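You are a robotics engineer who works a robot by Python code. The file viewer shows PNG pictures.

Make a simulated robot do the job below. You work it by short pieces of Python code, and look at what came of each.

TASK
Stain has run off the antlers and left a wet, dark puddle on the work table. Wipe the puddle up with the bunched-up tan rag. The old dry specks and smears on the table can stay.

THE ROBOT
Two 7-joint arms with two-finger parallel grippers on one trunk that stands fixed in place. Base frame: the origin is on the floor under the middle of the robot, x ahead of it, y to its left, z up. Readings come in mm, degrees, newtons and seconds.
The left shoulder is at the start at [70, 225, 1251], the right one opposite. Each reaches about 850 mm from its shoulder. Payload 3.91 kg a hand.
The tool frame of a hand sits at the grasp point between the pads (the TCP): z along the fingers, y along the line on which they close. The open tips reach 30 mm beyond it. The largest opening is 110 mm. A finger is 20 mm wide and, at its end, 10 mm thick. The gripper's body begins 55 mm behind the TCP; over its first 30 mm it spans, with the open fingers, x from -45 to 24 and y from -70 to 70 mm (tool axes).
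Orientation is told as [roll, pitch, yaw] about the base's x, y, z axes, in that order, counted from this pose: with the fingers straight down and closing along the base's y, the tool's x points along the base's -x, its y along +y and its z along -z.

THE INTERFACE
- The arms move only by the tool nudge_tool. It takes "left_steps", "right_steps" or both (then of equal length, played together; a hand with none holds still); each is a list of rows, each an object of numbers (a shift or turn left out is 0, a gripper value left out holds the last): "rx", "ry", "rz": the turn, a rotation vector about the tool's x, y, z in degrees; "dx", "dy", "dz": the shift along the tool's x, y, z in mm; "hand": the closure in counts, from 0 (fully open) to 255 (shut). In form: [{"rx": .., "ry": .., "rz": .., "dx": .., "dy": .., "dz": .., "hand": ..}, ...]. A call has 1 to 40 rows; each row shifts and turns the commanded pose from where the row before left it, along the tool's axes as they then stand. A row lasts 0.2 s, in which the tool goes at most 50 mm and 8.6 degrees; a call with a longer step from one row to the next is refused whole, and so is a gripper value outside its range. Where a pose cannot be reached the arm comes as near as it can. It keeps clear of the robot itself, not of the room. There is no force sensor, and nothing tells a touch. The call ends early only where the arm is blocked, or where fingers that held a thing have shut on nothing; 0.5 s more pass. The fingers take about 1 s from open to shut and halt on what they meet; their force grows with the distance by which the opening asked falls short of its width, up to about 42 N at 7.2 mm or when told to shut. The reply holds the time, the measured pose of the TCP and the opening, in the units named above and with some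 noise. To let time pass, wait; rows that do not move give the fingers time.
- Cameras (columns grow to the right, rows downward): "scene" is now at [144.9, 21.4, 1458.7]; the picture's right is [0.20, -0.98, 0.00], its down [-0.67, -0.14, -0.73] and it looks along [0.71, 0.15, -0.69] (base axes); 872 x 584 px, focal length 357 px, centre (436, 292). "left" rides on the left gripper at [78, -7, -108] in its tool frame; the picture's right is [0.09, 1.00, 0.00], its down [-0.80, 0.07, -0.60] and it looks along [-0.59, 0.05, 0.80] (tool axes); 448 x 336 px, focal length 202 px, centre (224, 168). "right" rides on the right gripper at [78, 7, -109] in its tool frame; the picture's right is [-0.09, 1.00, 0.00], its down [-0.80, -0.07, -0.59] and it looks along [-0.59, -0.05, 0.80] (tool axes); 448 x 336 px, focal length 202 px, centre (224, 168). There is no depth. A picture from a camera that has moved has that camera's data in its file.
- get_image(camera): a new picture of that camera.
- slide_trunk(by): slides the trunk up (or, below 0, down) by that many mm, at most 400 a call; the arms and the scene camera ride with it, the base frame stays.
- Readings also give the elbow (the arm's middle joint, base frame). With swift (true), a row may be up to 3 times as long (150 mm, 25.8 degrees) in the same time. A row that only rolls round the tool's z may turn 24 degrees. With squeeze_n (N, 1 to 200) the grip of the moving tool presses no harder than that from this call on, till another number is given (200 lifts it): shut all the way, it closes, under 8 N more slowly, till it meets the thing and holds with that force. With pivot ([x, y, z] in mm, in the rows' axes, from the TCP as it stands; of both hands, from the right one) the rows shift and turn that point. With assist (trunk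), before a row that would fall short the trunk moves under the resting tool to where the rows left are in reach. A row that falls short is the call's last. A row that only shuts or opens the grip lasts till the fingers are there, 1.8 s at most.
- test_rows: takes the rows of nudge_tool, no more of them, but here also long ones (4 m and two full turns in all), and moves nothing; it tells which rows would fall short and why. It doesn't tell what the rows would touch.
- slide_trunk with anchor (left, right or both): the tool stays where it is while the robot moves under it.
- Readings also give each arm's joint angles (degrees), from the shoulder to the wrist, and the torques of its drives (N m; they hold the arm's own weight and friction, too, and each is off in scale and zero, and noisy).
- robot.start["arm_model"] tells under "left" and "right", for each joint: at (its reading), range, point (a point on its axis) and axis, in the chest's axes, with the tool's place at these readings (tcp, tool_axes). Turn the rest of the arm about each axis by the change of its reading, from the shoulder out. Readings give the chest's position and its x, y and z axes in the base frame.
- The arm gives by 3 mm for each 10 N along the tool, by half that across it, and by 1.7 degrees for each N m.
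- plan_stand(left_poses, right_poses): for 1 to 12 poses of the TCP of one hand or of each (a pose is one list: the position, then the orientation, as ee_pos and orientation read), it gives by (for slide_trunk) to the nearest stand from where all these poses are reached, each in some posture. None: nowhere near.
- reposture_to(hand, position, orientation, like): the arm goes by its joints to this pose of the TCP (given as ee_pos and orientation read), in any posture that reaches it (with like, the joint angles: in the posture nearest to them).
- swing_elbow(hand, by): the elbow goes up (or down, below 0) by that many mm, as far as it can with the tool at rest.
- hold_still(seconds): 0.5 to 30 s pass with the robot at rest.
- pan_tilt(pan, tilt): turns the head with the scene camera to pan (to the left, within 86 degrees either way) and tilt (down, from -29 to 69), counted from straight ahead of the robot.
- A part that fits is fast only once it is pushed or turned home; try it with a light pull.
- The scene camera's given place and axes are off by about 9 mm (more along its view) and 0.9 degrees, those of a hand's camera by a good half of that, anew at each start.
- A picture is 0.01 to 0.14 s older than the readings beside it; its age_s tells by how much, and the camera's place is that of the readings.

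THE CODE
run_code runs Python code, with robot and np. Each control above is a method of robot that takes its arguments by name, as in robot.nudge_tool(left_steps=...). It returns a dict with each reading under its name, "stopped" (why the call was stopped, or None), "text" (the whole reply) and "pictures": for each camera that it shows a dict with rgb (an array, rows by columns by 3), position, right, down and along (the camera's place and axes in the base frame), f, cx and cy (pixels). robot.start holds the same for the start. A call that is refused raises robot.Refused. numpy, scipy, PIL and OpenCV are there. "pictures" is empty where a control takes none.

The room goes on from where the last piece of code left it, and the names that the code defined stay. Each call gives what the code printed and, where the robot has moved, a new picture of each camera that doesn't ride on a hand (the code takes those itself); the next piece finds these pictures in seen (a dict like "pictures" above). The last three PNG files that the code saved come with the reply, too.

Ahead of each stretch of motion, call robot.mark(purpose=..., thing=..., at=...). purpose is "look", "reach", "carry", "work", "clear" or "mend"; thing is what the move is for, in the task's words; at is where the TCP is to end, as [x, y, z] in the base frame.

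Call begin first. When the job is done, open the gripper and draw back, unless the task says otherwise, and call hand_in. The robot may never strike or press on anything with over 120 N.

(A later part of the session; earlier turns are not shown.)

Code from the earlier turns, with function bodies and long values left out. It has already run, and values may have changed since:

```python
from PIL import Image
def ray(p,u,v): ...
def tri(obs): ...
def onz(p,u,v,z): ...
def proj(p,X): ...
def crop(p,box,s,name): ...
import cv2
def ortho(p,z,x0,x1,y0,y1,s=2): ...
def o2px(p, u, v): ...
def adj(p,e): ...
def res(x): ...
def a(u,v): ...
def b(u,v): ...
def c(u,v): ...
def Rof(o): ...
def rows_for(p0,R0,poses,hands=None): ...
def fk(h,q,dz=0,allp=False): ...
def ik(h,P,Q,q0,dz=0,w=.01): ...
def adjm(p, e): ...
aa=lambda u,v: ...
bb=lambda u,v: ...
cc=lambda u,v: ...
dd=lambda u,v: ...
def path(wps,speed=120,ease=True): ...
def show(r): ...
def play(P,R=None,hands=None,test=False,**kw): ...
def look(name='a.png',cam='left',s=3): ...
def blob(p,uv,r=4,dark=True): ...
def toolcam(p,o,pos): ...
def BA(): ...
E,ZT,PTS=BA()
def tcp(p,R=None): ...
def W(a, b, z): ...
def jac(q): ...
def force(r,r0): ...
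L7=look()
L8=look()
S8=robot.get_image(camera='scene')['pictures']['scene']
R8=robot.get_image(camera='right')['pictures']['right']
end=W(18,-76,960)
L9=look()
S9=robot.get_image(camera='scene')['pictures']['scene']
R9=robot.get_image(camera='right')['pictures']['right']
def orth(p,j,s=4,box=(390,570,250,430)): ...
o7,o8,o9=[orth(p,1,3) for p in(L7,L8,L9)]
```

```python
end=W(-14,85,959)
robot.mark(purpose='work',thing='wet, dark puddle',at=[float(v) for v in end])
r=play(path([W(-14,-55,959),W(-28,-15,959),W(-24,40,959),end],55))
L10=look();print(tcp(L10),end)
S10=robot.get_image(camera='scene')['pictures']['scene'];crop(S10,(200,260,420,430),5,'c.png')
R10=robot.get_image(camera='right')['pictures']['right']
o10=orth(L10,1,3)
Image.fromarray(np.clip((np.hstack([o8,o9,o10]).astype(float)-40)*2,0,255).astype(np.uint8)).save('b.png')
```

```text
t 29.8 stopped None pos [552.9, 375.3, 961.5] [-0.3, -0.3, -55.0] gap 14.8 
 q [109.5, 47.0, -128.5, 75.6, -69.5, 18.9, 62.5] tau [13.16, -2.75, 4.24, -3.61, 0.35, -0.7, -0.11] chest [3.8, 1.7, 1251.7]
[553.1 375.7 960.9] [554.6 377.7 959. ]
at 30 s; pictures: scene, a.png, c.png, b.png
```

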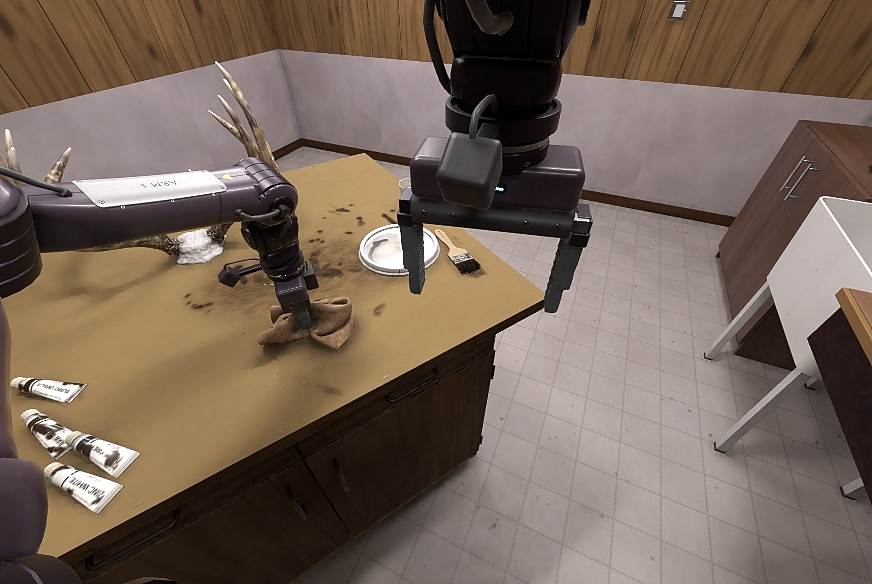

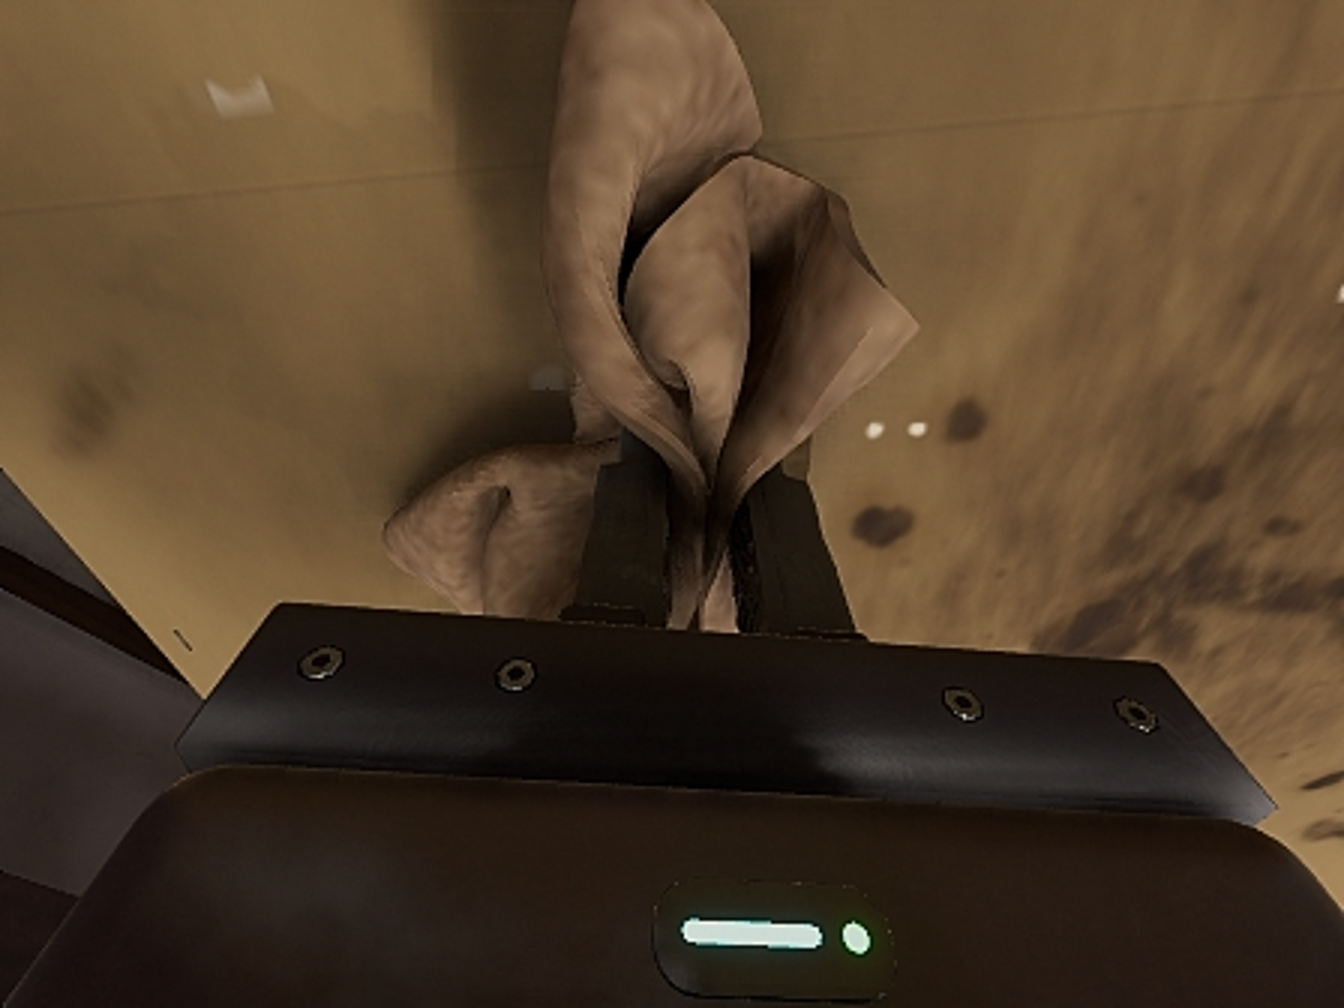

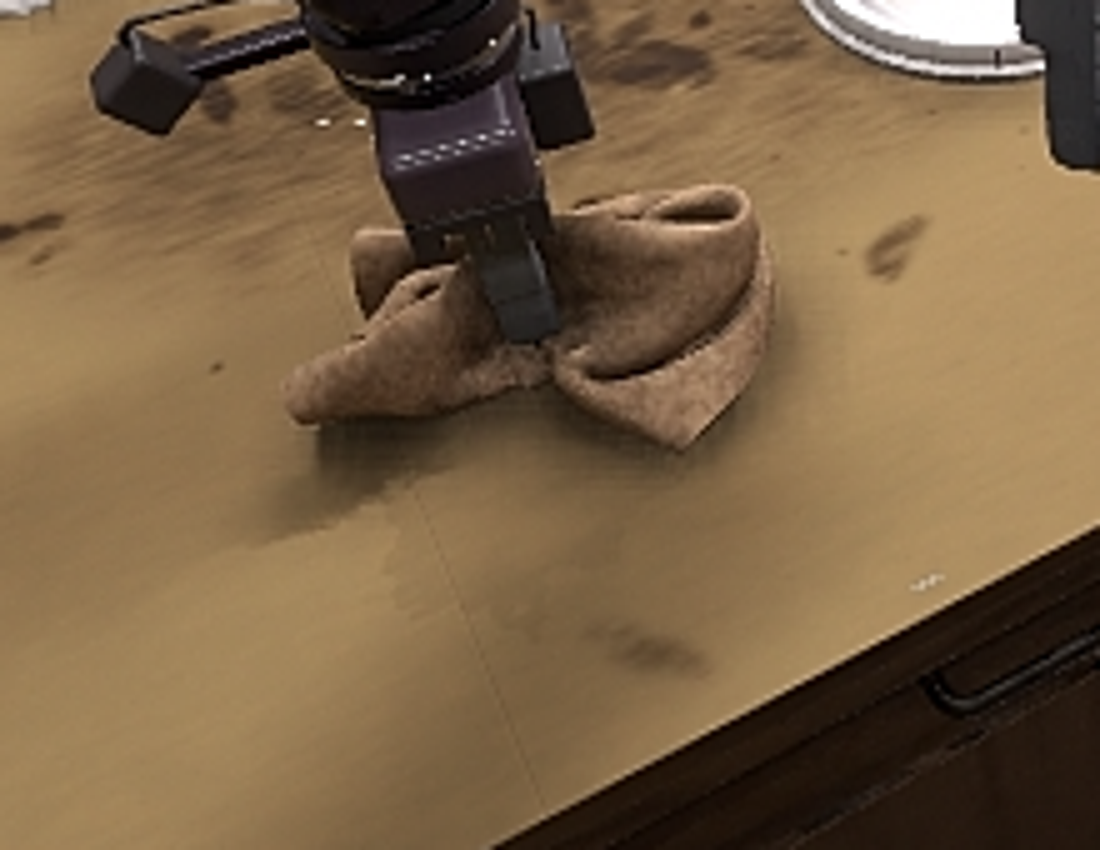

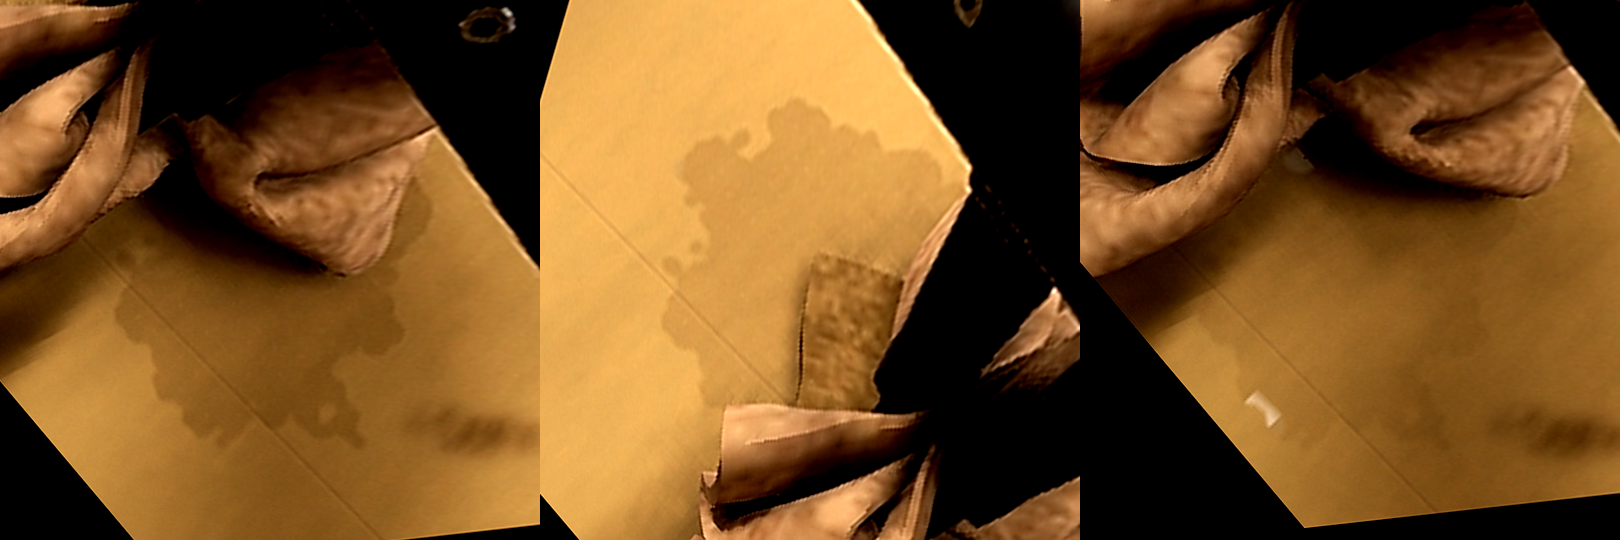

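```python
end=W(-75,-10,959)
P=path([W(10,52,959),W(40,25,959),W(52,-12,959),W(38,-45,959),W(0,-50,959),W(-40,-32,959),end],65)
play(P,test=True)
robot.mark(purpose='work',thing='wet, dark puddle',at=[float(v) for v in end])
r=play(P)
L11=look();print(tcp(L11),end)
S11=robot.get_image(camera='scene')['pictures']['scene'];crop(S11,(200,260,420,430),5,'c.png')
```

```text
every row is in reach
t 34.8 stopped None pos [510.5, 273.4, 960.9] [-0.2, 0.0, -55.0] gap 14.7 
 q [110.4, 45.5, -123.7, 94.2, -70.1, 12.7, 81.8] tau [13.32, -2.84, 6.9, -1.83, 1.0, -0.33, 0.01] chest [4.0, 2.5, 1251.0]
[511.5 272.8 960.9] [511.8 273.3 959. ]
at 35 s; pictures: scene, a.png, c.png
```

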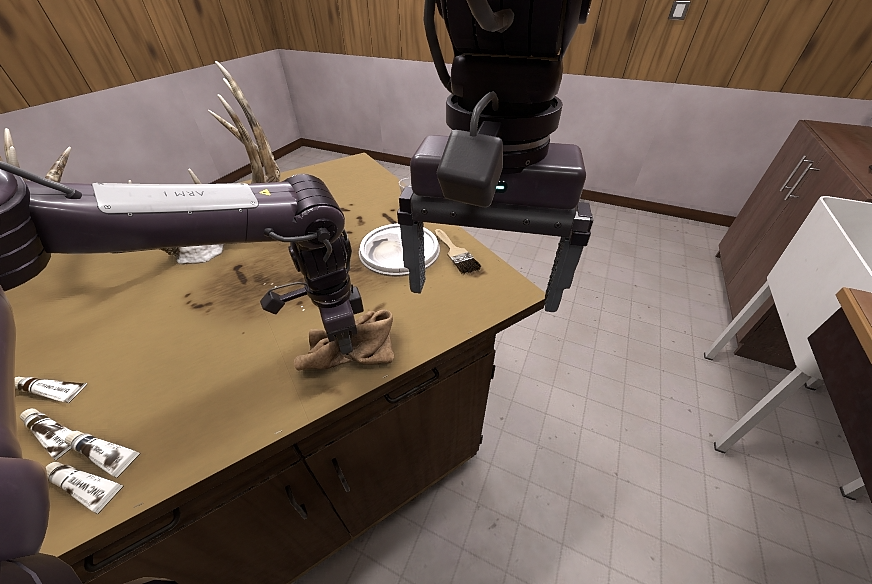

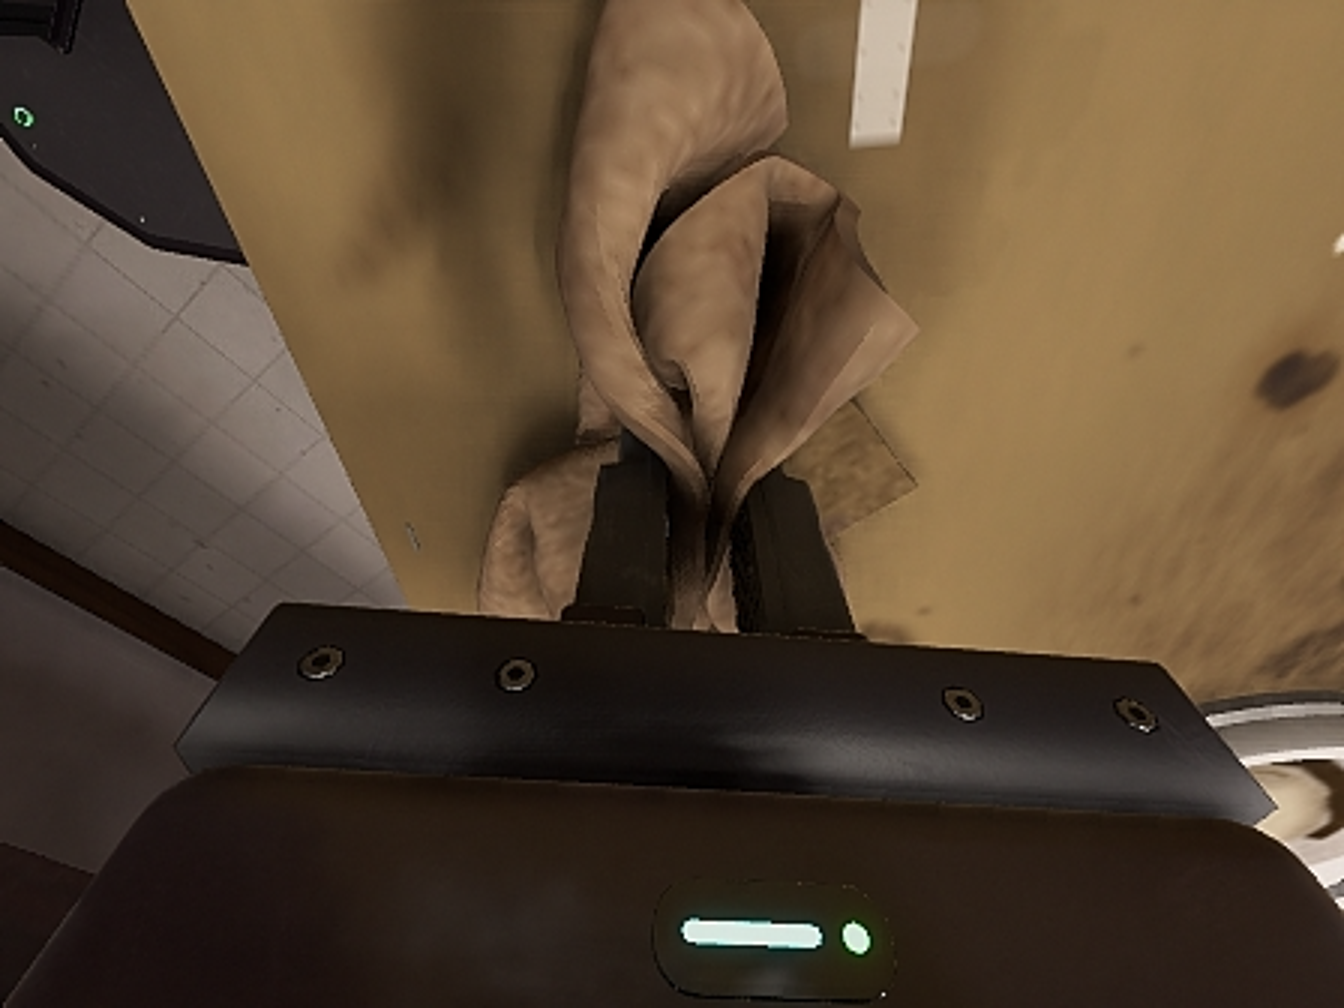

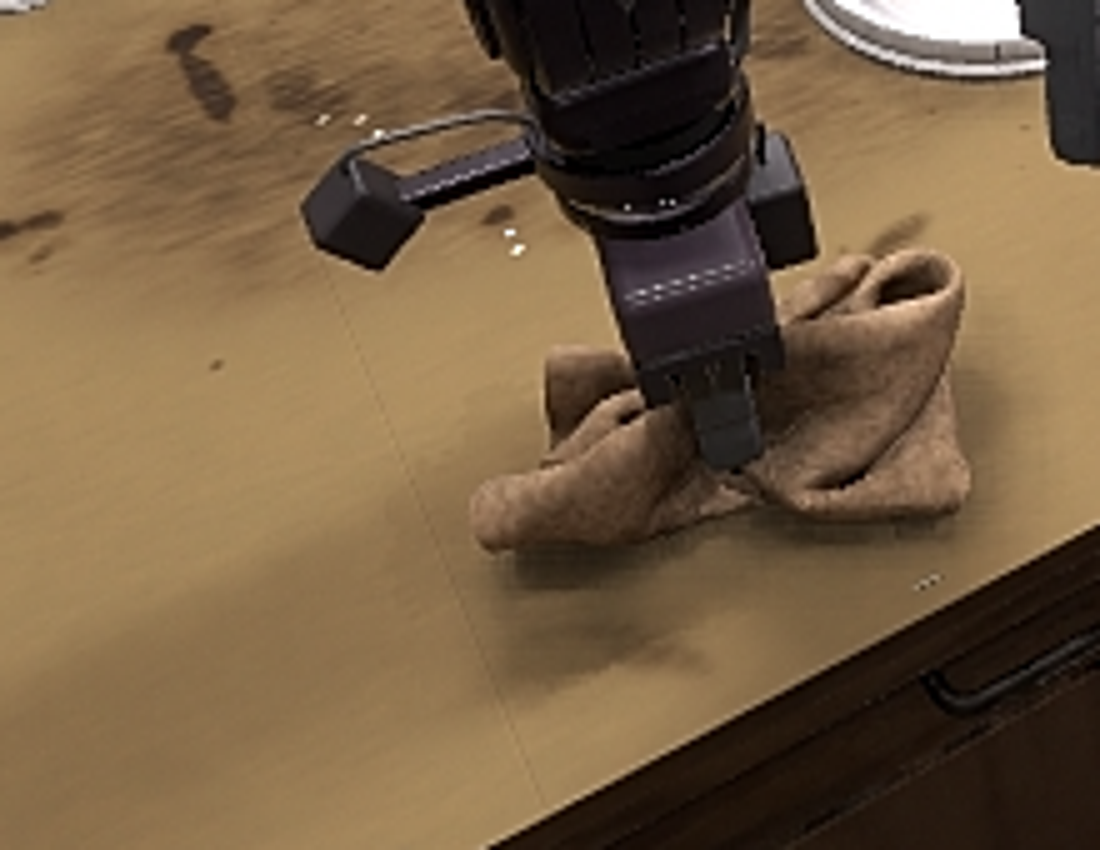

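```python
def avg(cam,n=6):
    ps=[robot.get_image(camera=cam)['pictures'][cam] for _ in range(n)]
    p=dict(ps[-1]);p['rgb']=np.mean([q['rgb'] for q in ps],0).astype(np.float32);return p
def enh(o,sig=25,g=1500):
    o=o.astype(np.float32)[...,:2].mean(2)+1;l=np.log(np.clip(o,20,None));d=cv2.GaussianBlur(l,(0,0),1.5)-cv2.GaussianBlur(l,(0,0),sig)
    return np.clip(128+g*d,0,255).astype(np.uint8)
La_,Sa_,Ra_=avg('left'),avg('scene'),avg('right')
Image.fromarray(np.vstack([np.hstack([enh(orth(p,j,3),12) for p,j in((La_,1),(Sa_,0),(Ra_,2))]),np.hstack([enh(orth(p,j,3),12) for p,j in((L10,1),(S10,0),(L9,1))])])).save('a.png')
La_['rgb']=La_['rgb'].astype(np.uint8);crop(La_,(224,0,448,168),5,'b.png')
```

```text
at 35 s; pictures: a.png, b.png
```

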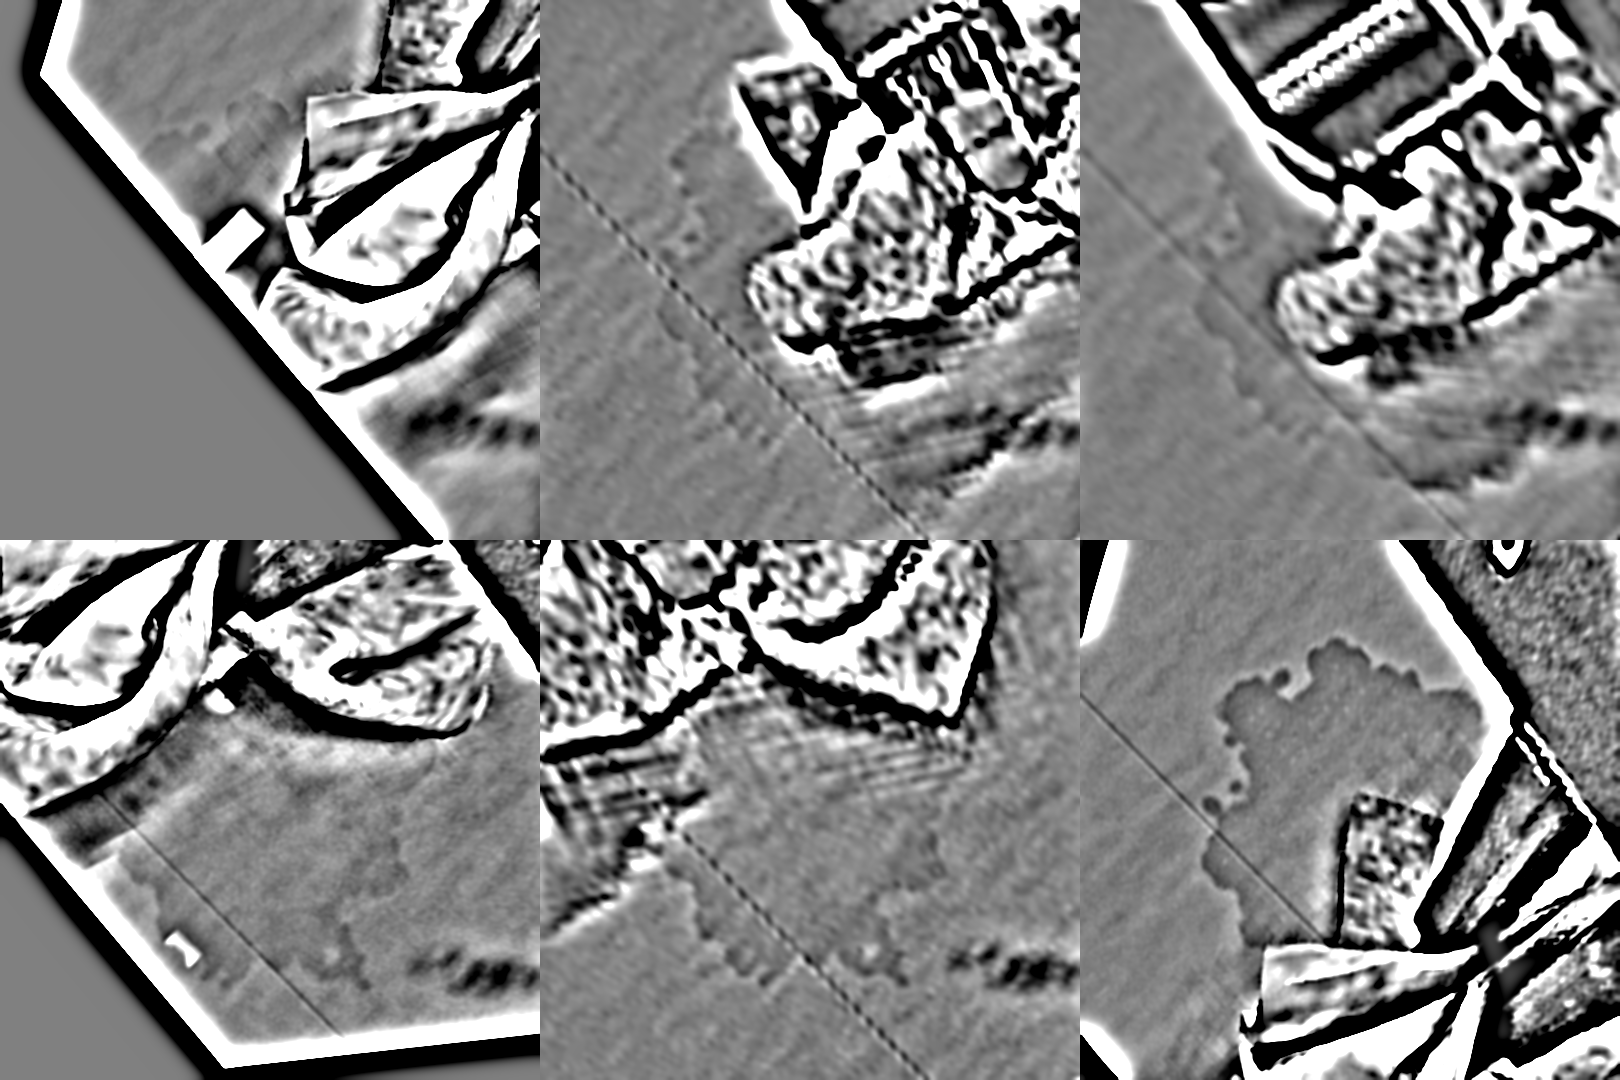

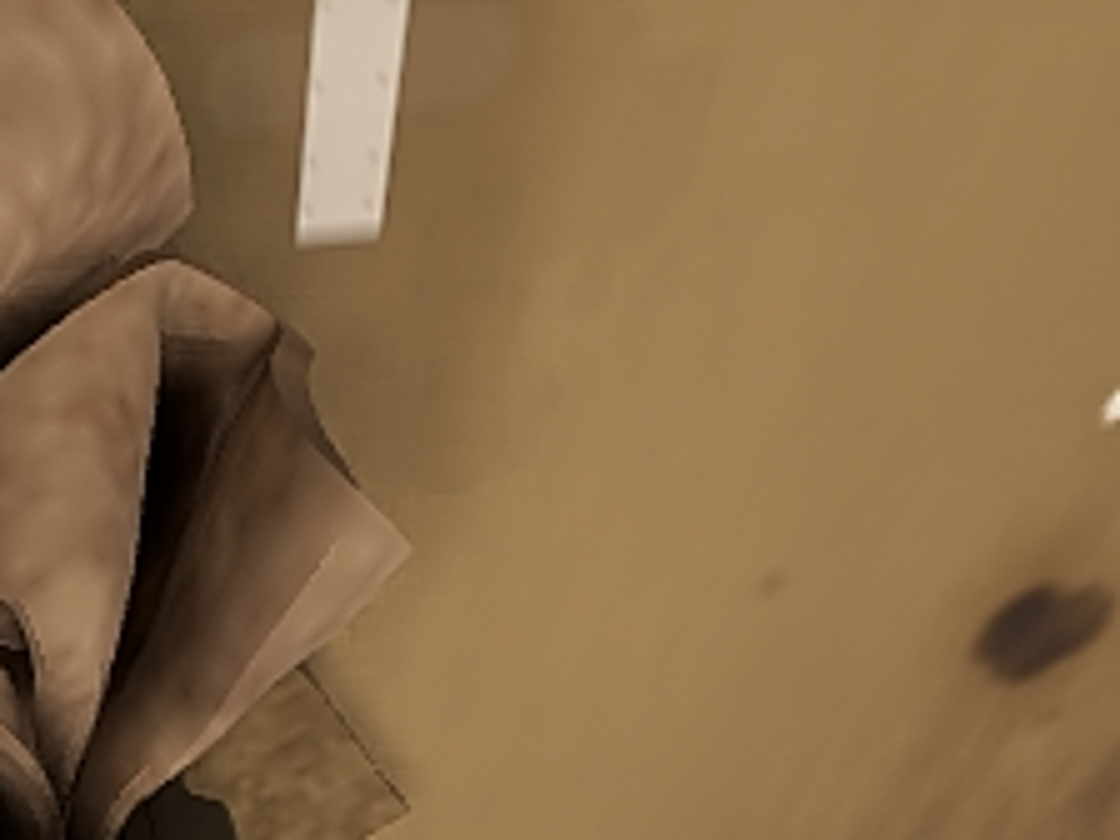

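```python
wp=[]
for th in np.radians(np.arange(135,-490,-30)):
    wp.append(W(4+38*np.cos(th),-13+38*np.sin(th),959))
end=W(-60,-25,959);wp.append(end)
P=path(wp,75);print(len(P))
play(P,test=True)
robot.mark(purpose='work',thing='wet, dark puddle',at=[float(v) for v in end])
r=play(P)
L12=look()
robot.mark(purpose='carry',thing='bunched-up tan rag',at=[636,120,964])
r=play(path([W(-72,-22,995),[560,205,1012],[632,124,1000]],150))
L13=look('b.png')
La_,Sa_,Ra_=avg('left',2),avg('scene'),avg('right')
bx=(340,610,200,470)
Image.fromarray(np.vstack([np.hstack([np.repeat(enh(orth(p,j,2,bx),10)[...,None],3,2) for p,j in((Sa_,0),(Ra_,2))]),np.hstack([orth(p,j,2,bx).clip(0,255).astype(np.uint8) for p,j in((Sa_,0),(Ra_,2))])])).save('c.png')
```

```text
36
every row is in reach
t 42.2 stopped None pos [488.9, 276.9, 962.5] [-0.2, -0.1, -55.0] gap 14.6 
 q [113.3, 48.8, -126.3, 100.0, -69.3, 11.8, 83.6] tau [13.45, -2.6, 7.02, -1.58, 0.78, -0.26, -0.07] chest [4.5, 2.5, 1251.0]
t 45.1 stopped None pos [633.6, 124.2, 1001.3] [0.0, -0.2, -55.0] gap 14.6 
 q [104.4, 6.9, -123.4, 50.5, -73.7, 30.8, 79.0] tau [20.28, 0.34, 4.57, -3.96, 0.08, 0.14, -0.08] chest [5.3, 0.4, 1251.0]
at 45 s; pictures: scene, a.png, b.png, c.png
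```

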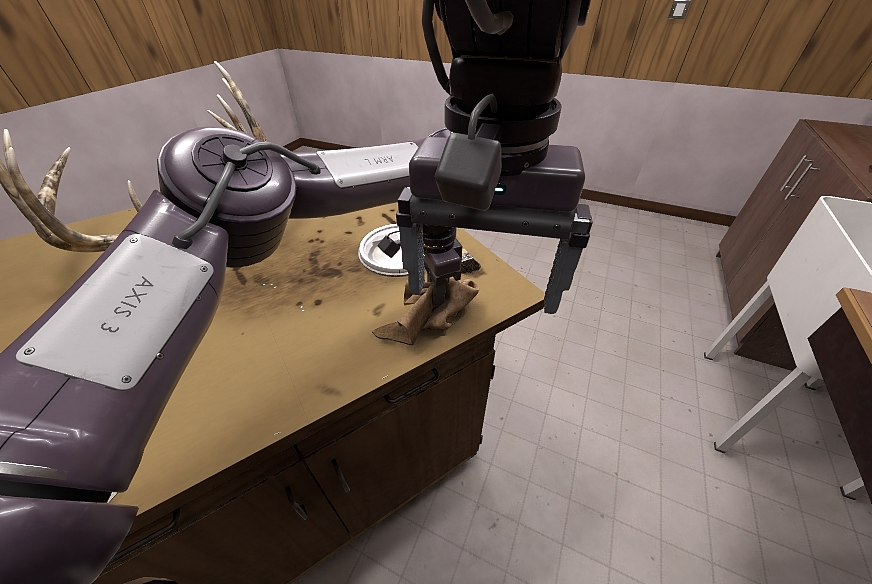

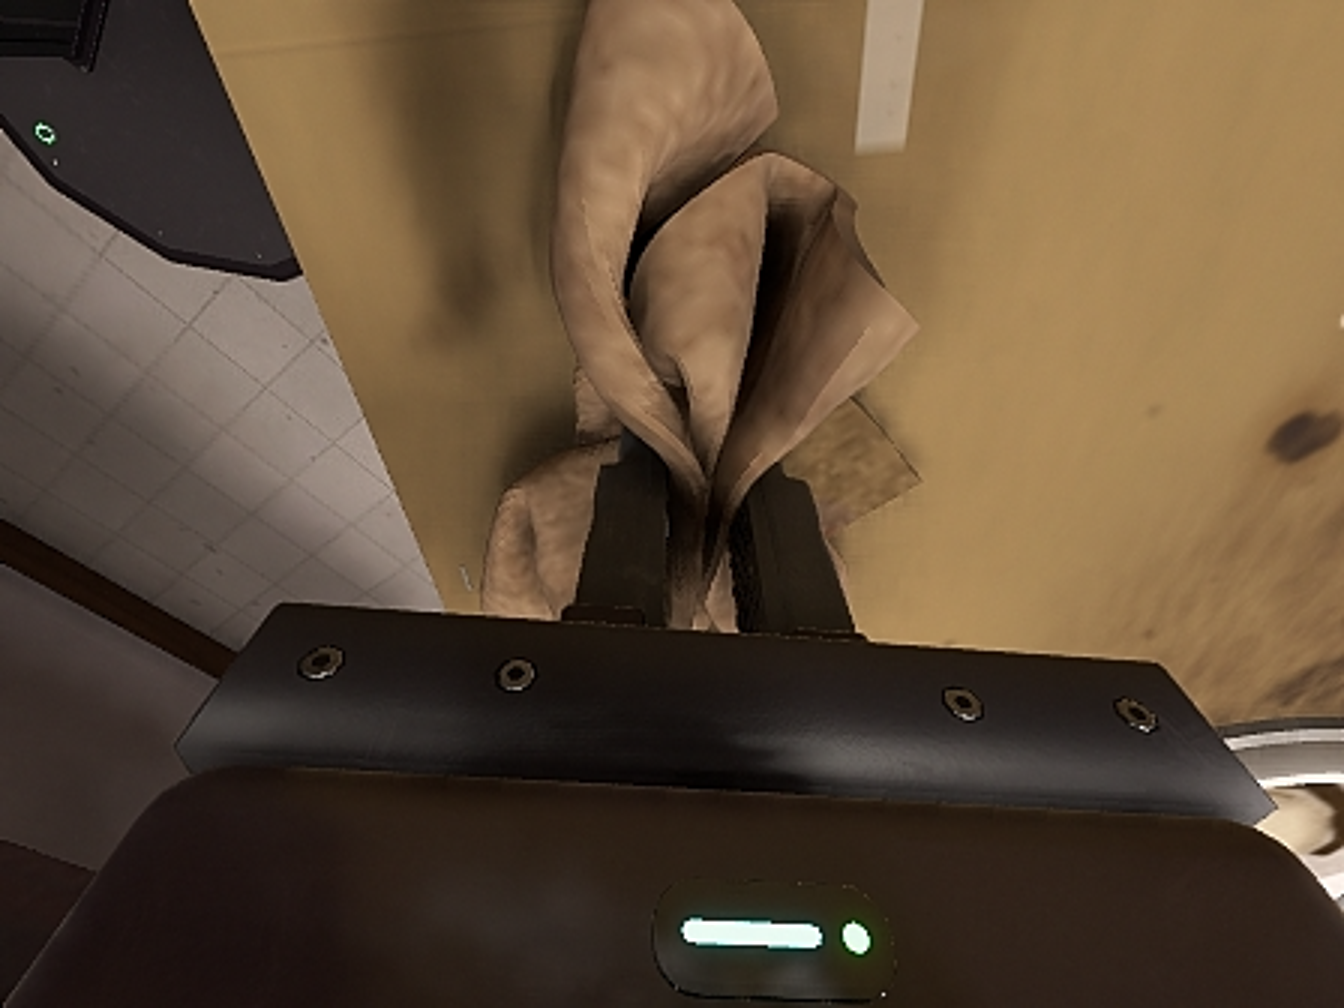

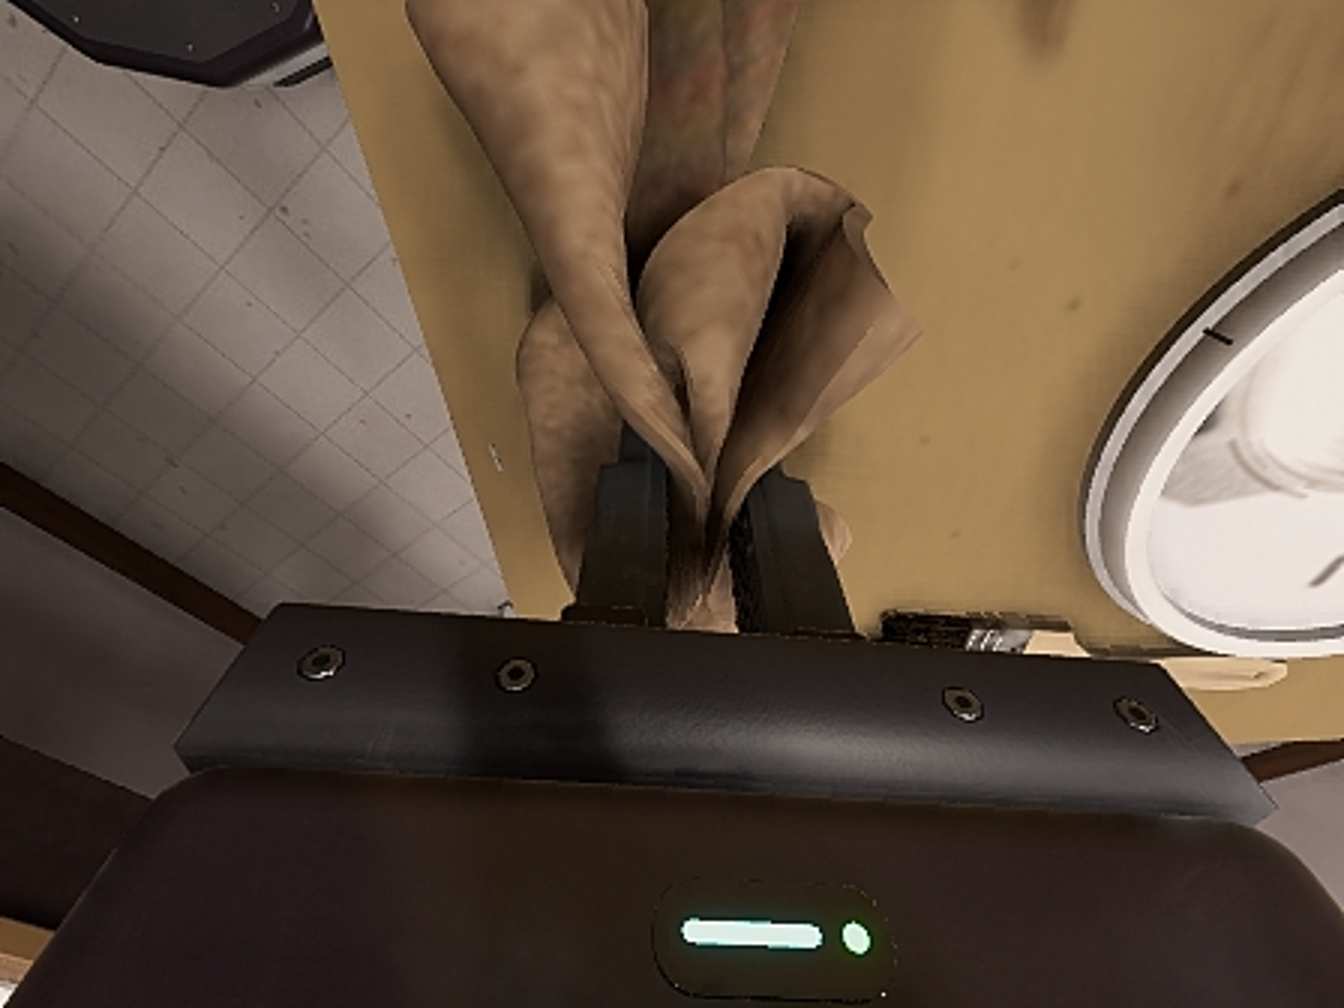

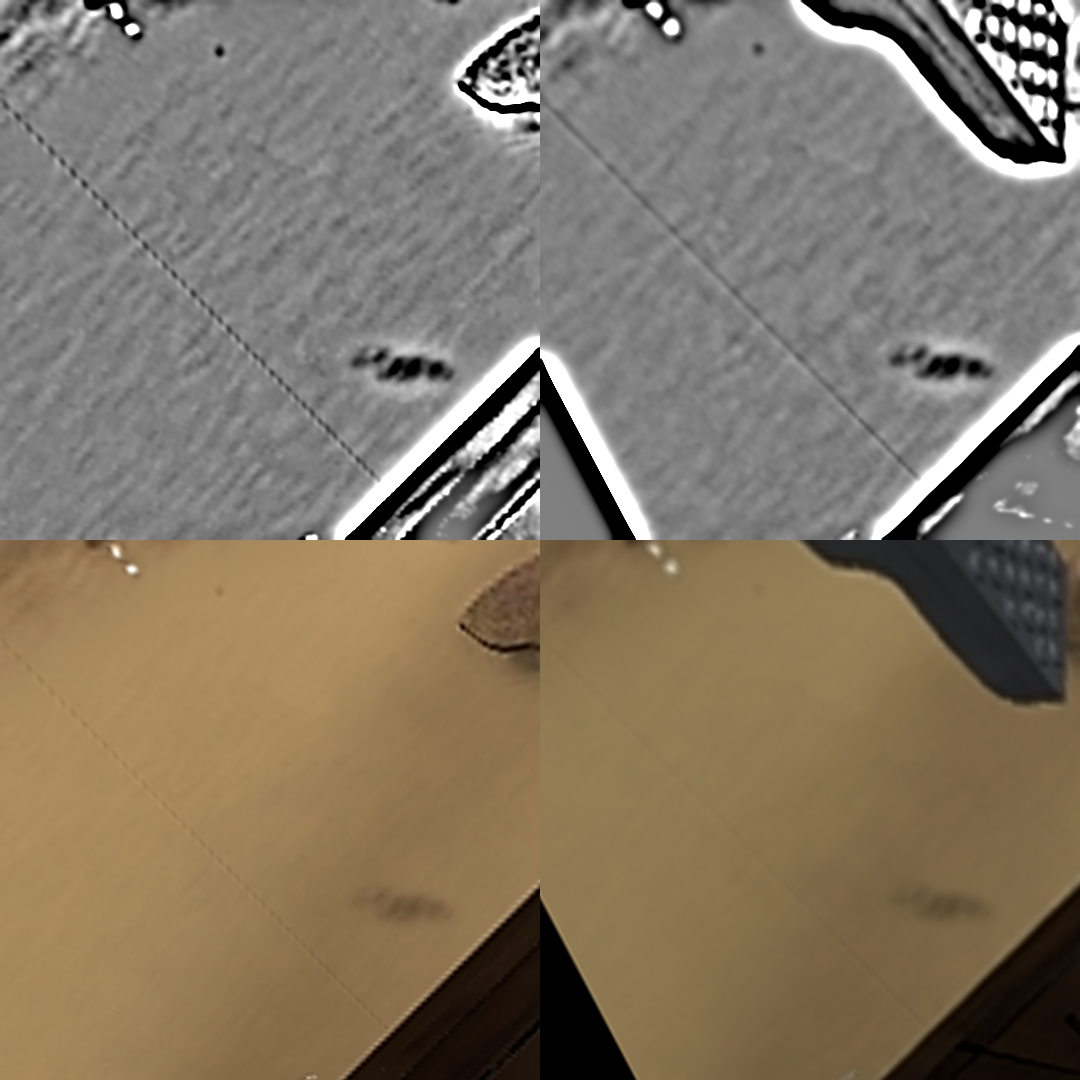

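```python
robot.mark(purpose='carry',thing='bunched-up tan rag',at=[644,112,966])
r=play(path([[644,112,966]],65))
robot.mark(purpose='clear',thing='bunched-up tan rag',at=[620,135,1100])
r=robot.nudge_tool(left_steps=[{'hand':90}]);show(r)
P=path([[643,113,1020],[620,135,1100]],120)
r=play(P,hands=[None]*3+[0]*(len(P)-3))
L14=look()
S14=robot.get_image(camera='scene')['pictures']['scene'];crop(S14,(250,200,560,420),4,'c.png')
R14=look('b.png','right',2)
```

```text
t 46.6 stopped None pos [644.9, 110.6, 967.1] [0.0, -0.2, -55.0] gap 14.6 
 q [99.0, 1.7, -125.9, 41.8, -71.2, 32.1, 77.6] tau [17.92, -0.73, 3.15, -3.79, 0.52, 0.12, -0.04] chest [5.1, 0.2, 1251.9]
t 47.8 stopped None pos [644.2, 112.7, 964.9] [-0.1, -0.3, -55.0] gap 71.5 
 q [98.9, 2.2, -125.5, 42.4, -71.1, 31.6, 77.9] tau [18.89, -0.78, 3.12, -4.34, 0.0, 0.21, -0.11] chest [4.2, -0.1, 1251.6]
t 49.8 stopped None pos [620.7, 137.2, 1098.1] [0.1, -0.3, -55.1] gap 109.5 
 q [119.1, 7.9, -130.9, 57.9, -74.6, 43.0, 80.4] tau [18.29, 0.19, 4.01, -5.98, -0.06, 0.18, -0.11] chest [3.7, -0.0, 1251.2]
at 50 s; pictures: scene, a.png, c.png, b.png
```

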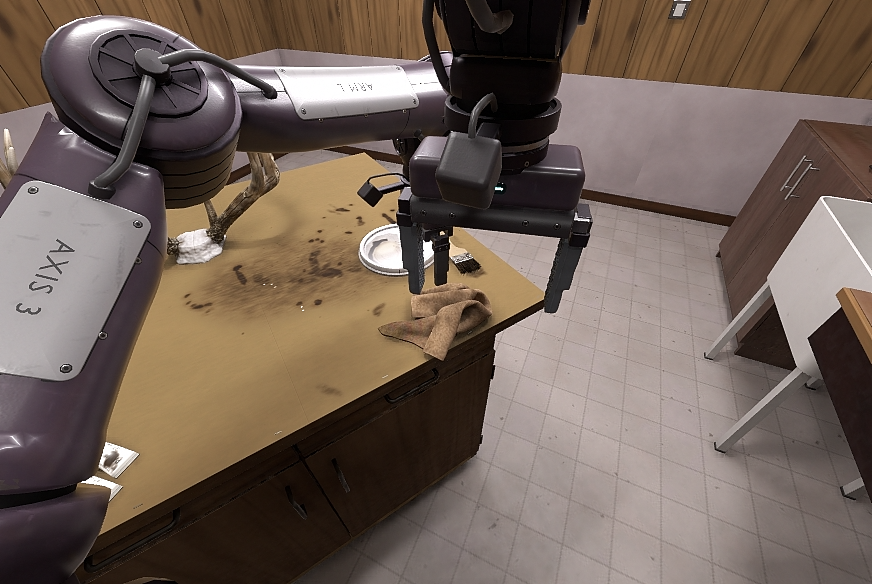

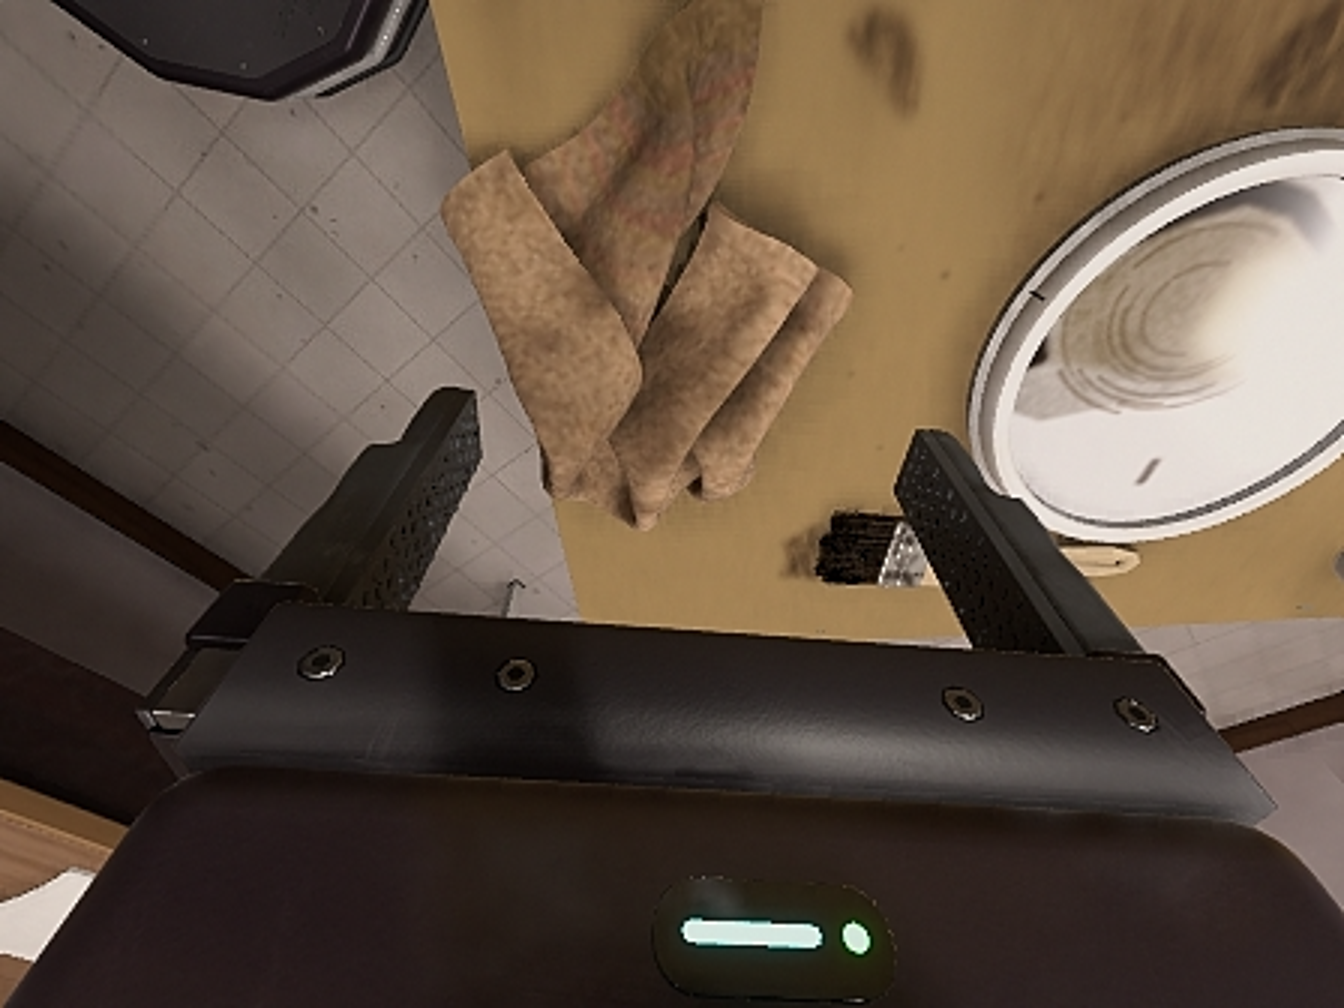

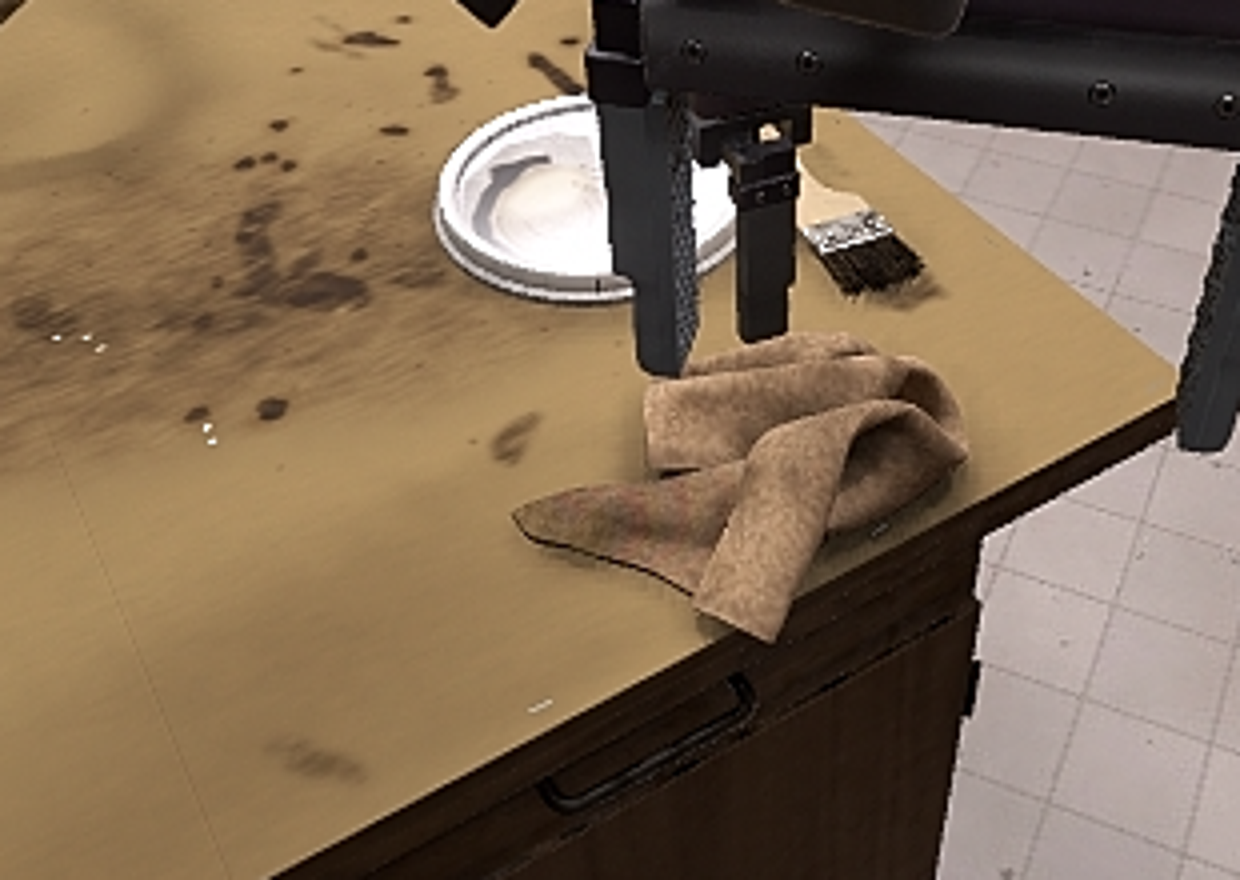

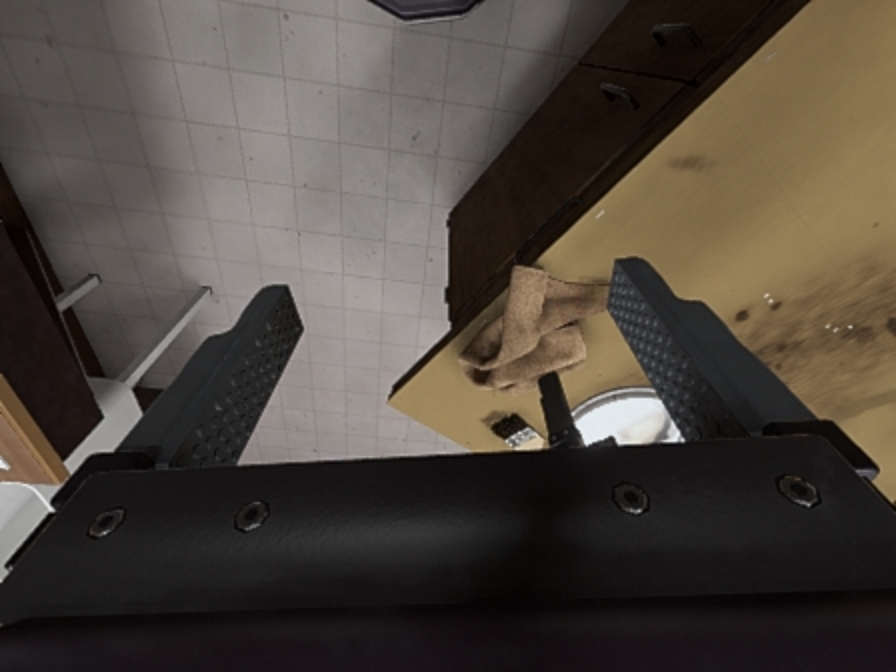

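```python
r=robot.hold_still(seconds=2)
L15=look()
d=np.abs(cv2.GaussianBlur(L15['rgb'],(0,0),1).astype(float)-cv2.GaussianBlur(L14['rgb'],(0,0),1))[0:180,140:290].mean(2);print(d.mean(),(d>15).sum())
```

```text
7.395012345679012 410
at 52 s; pictures: scene, a.png
```

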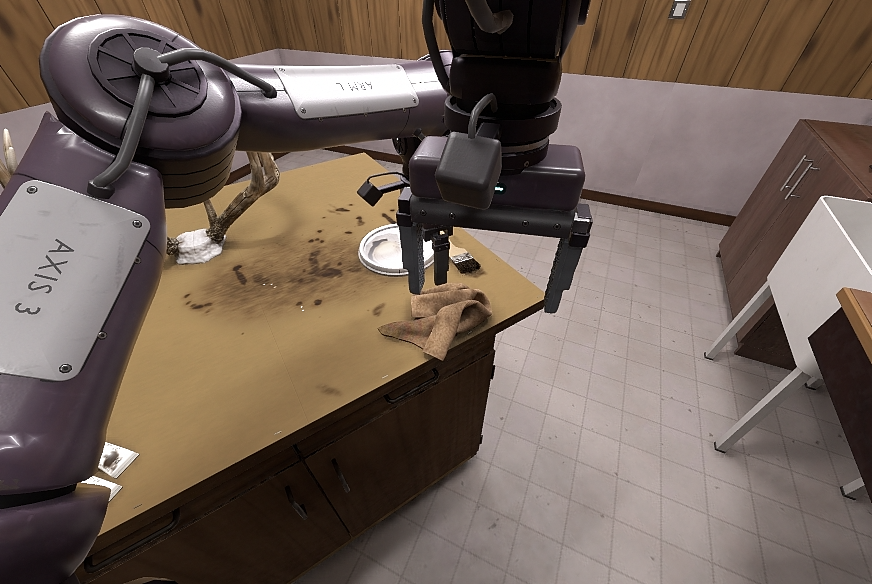

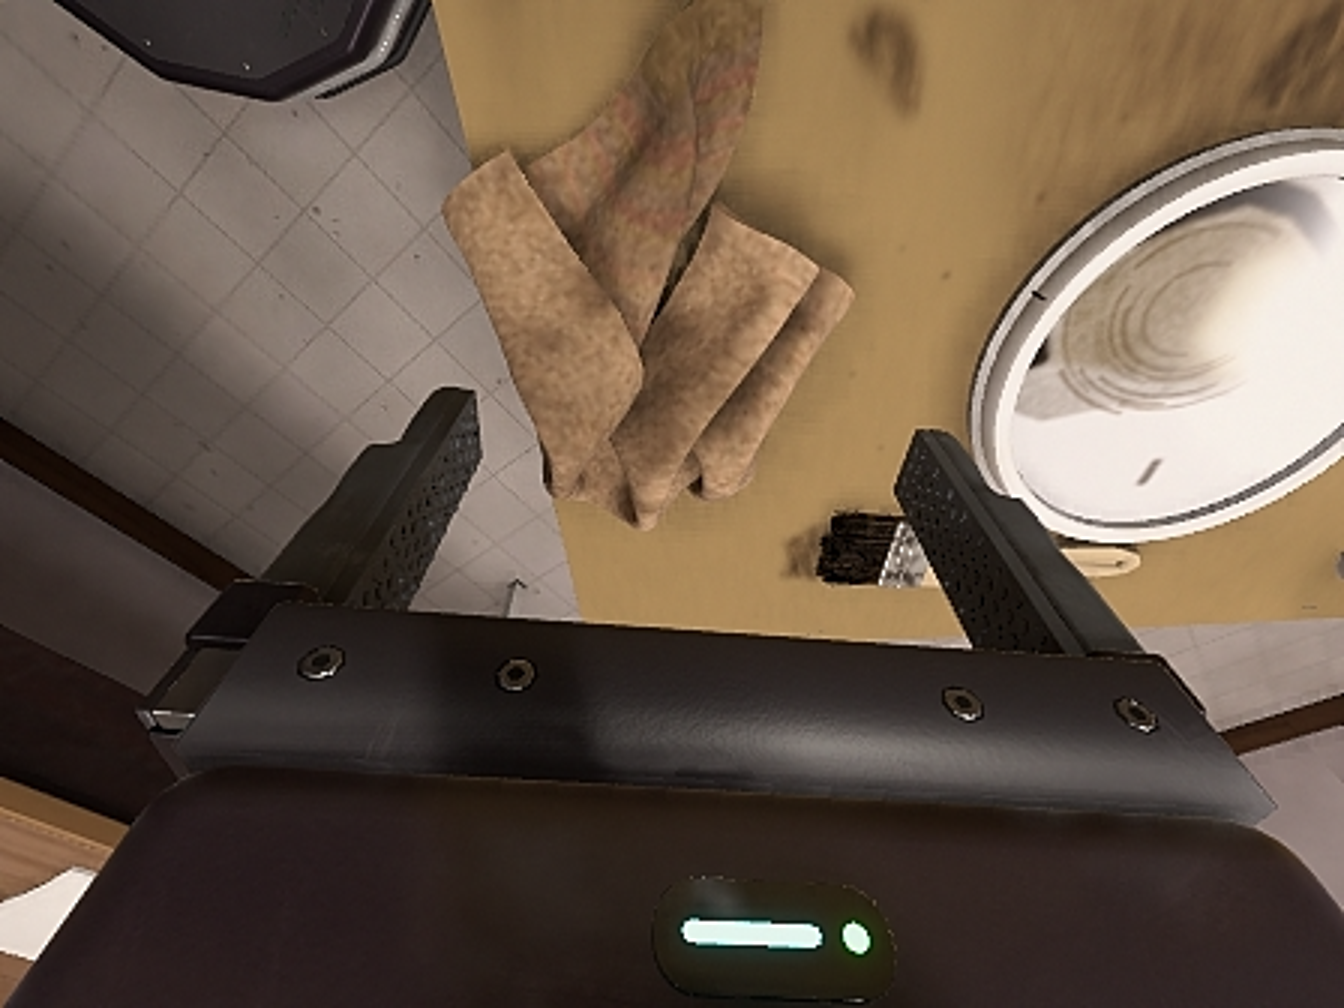

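Request:
hand_in()

```text
Handed in.
```

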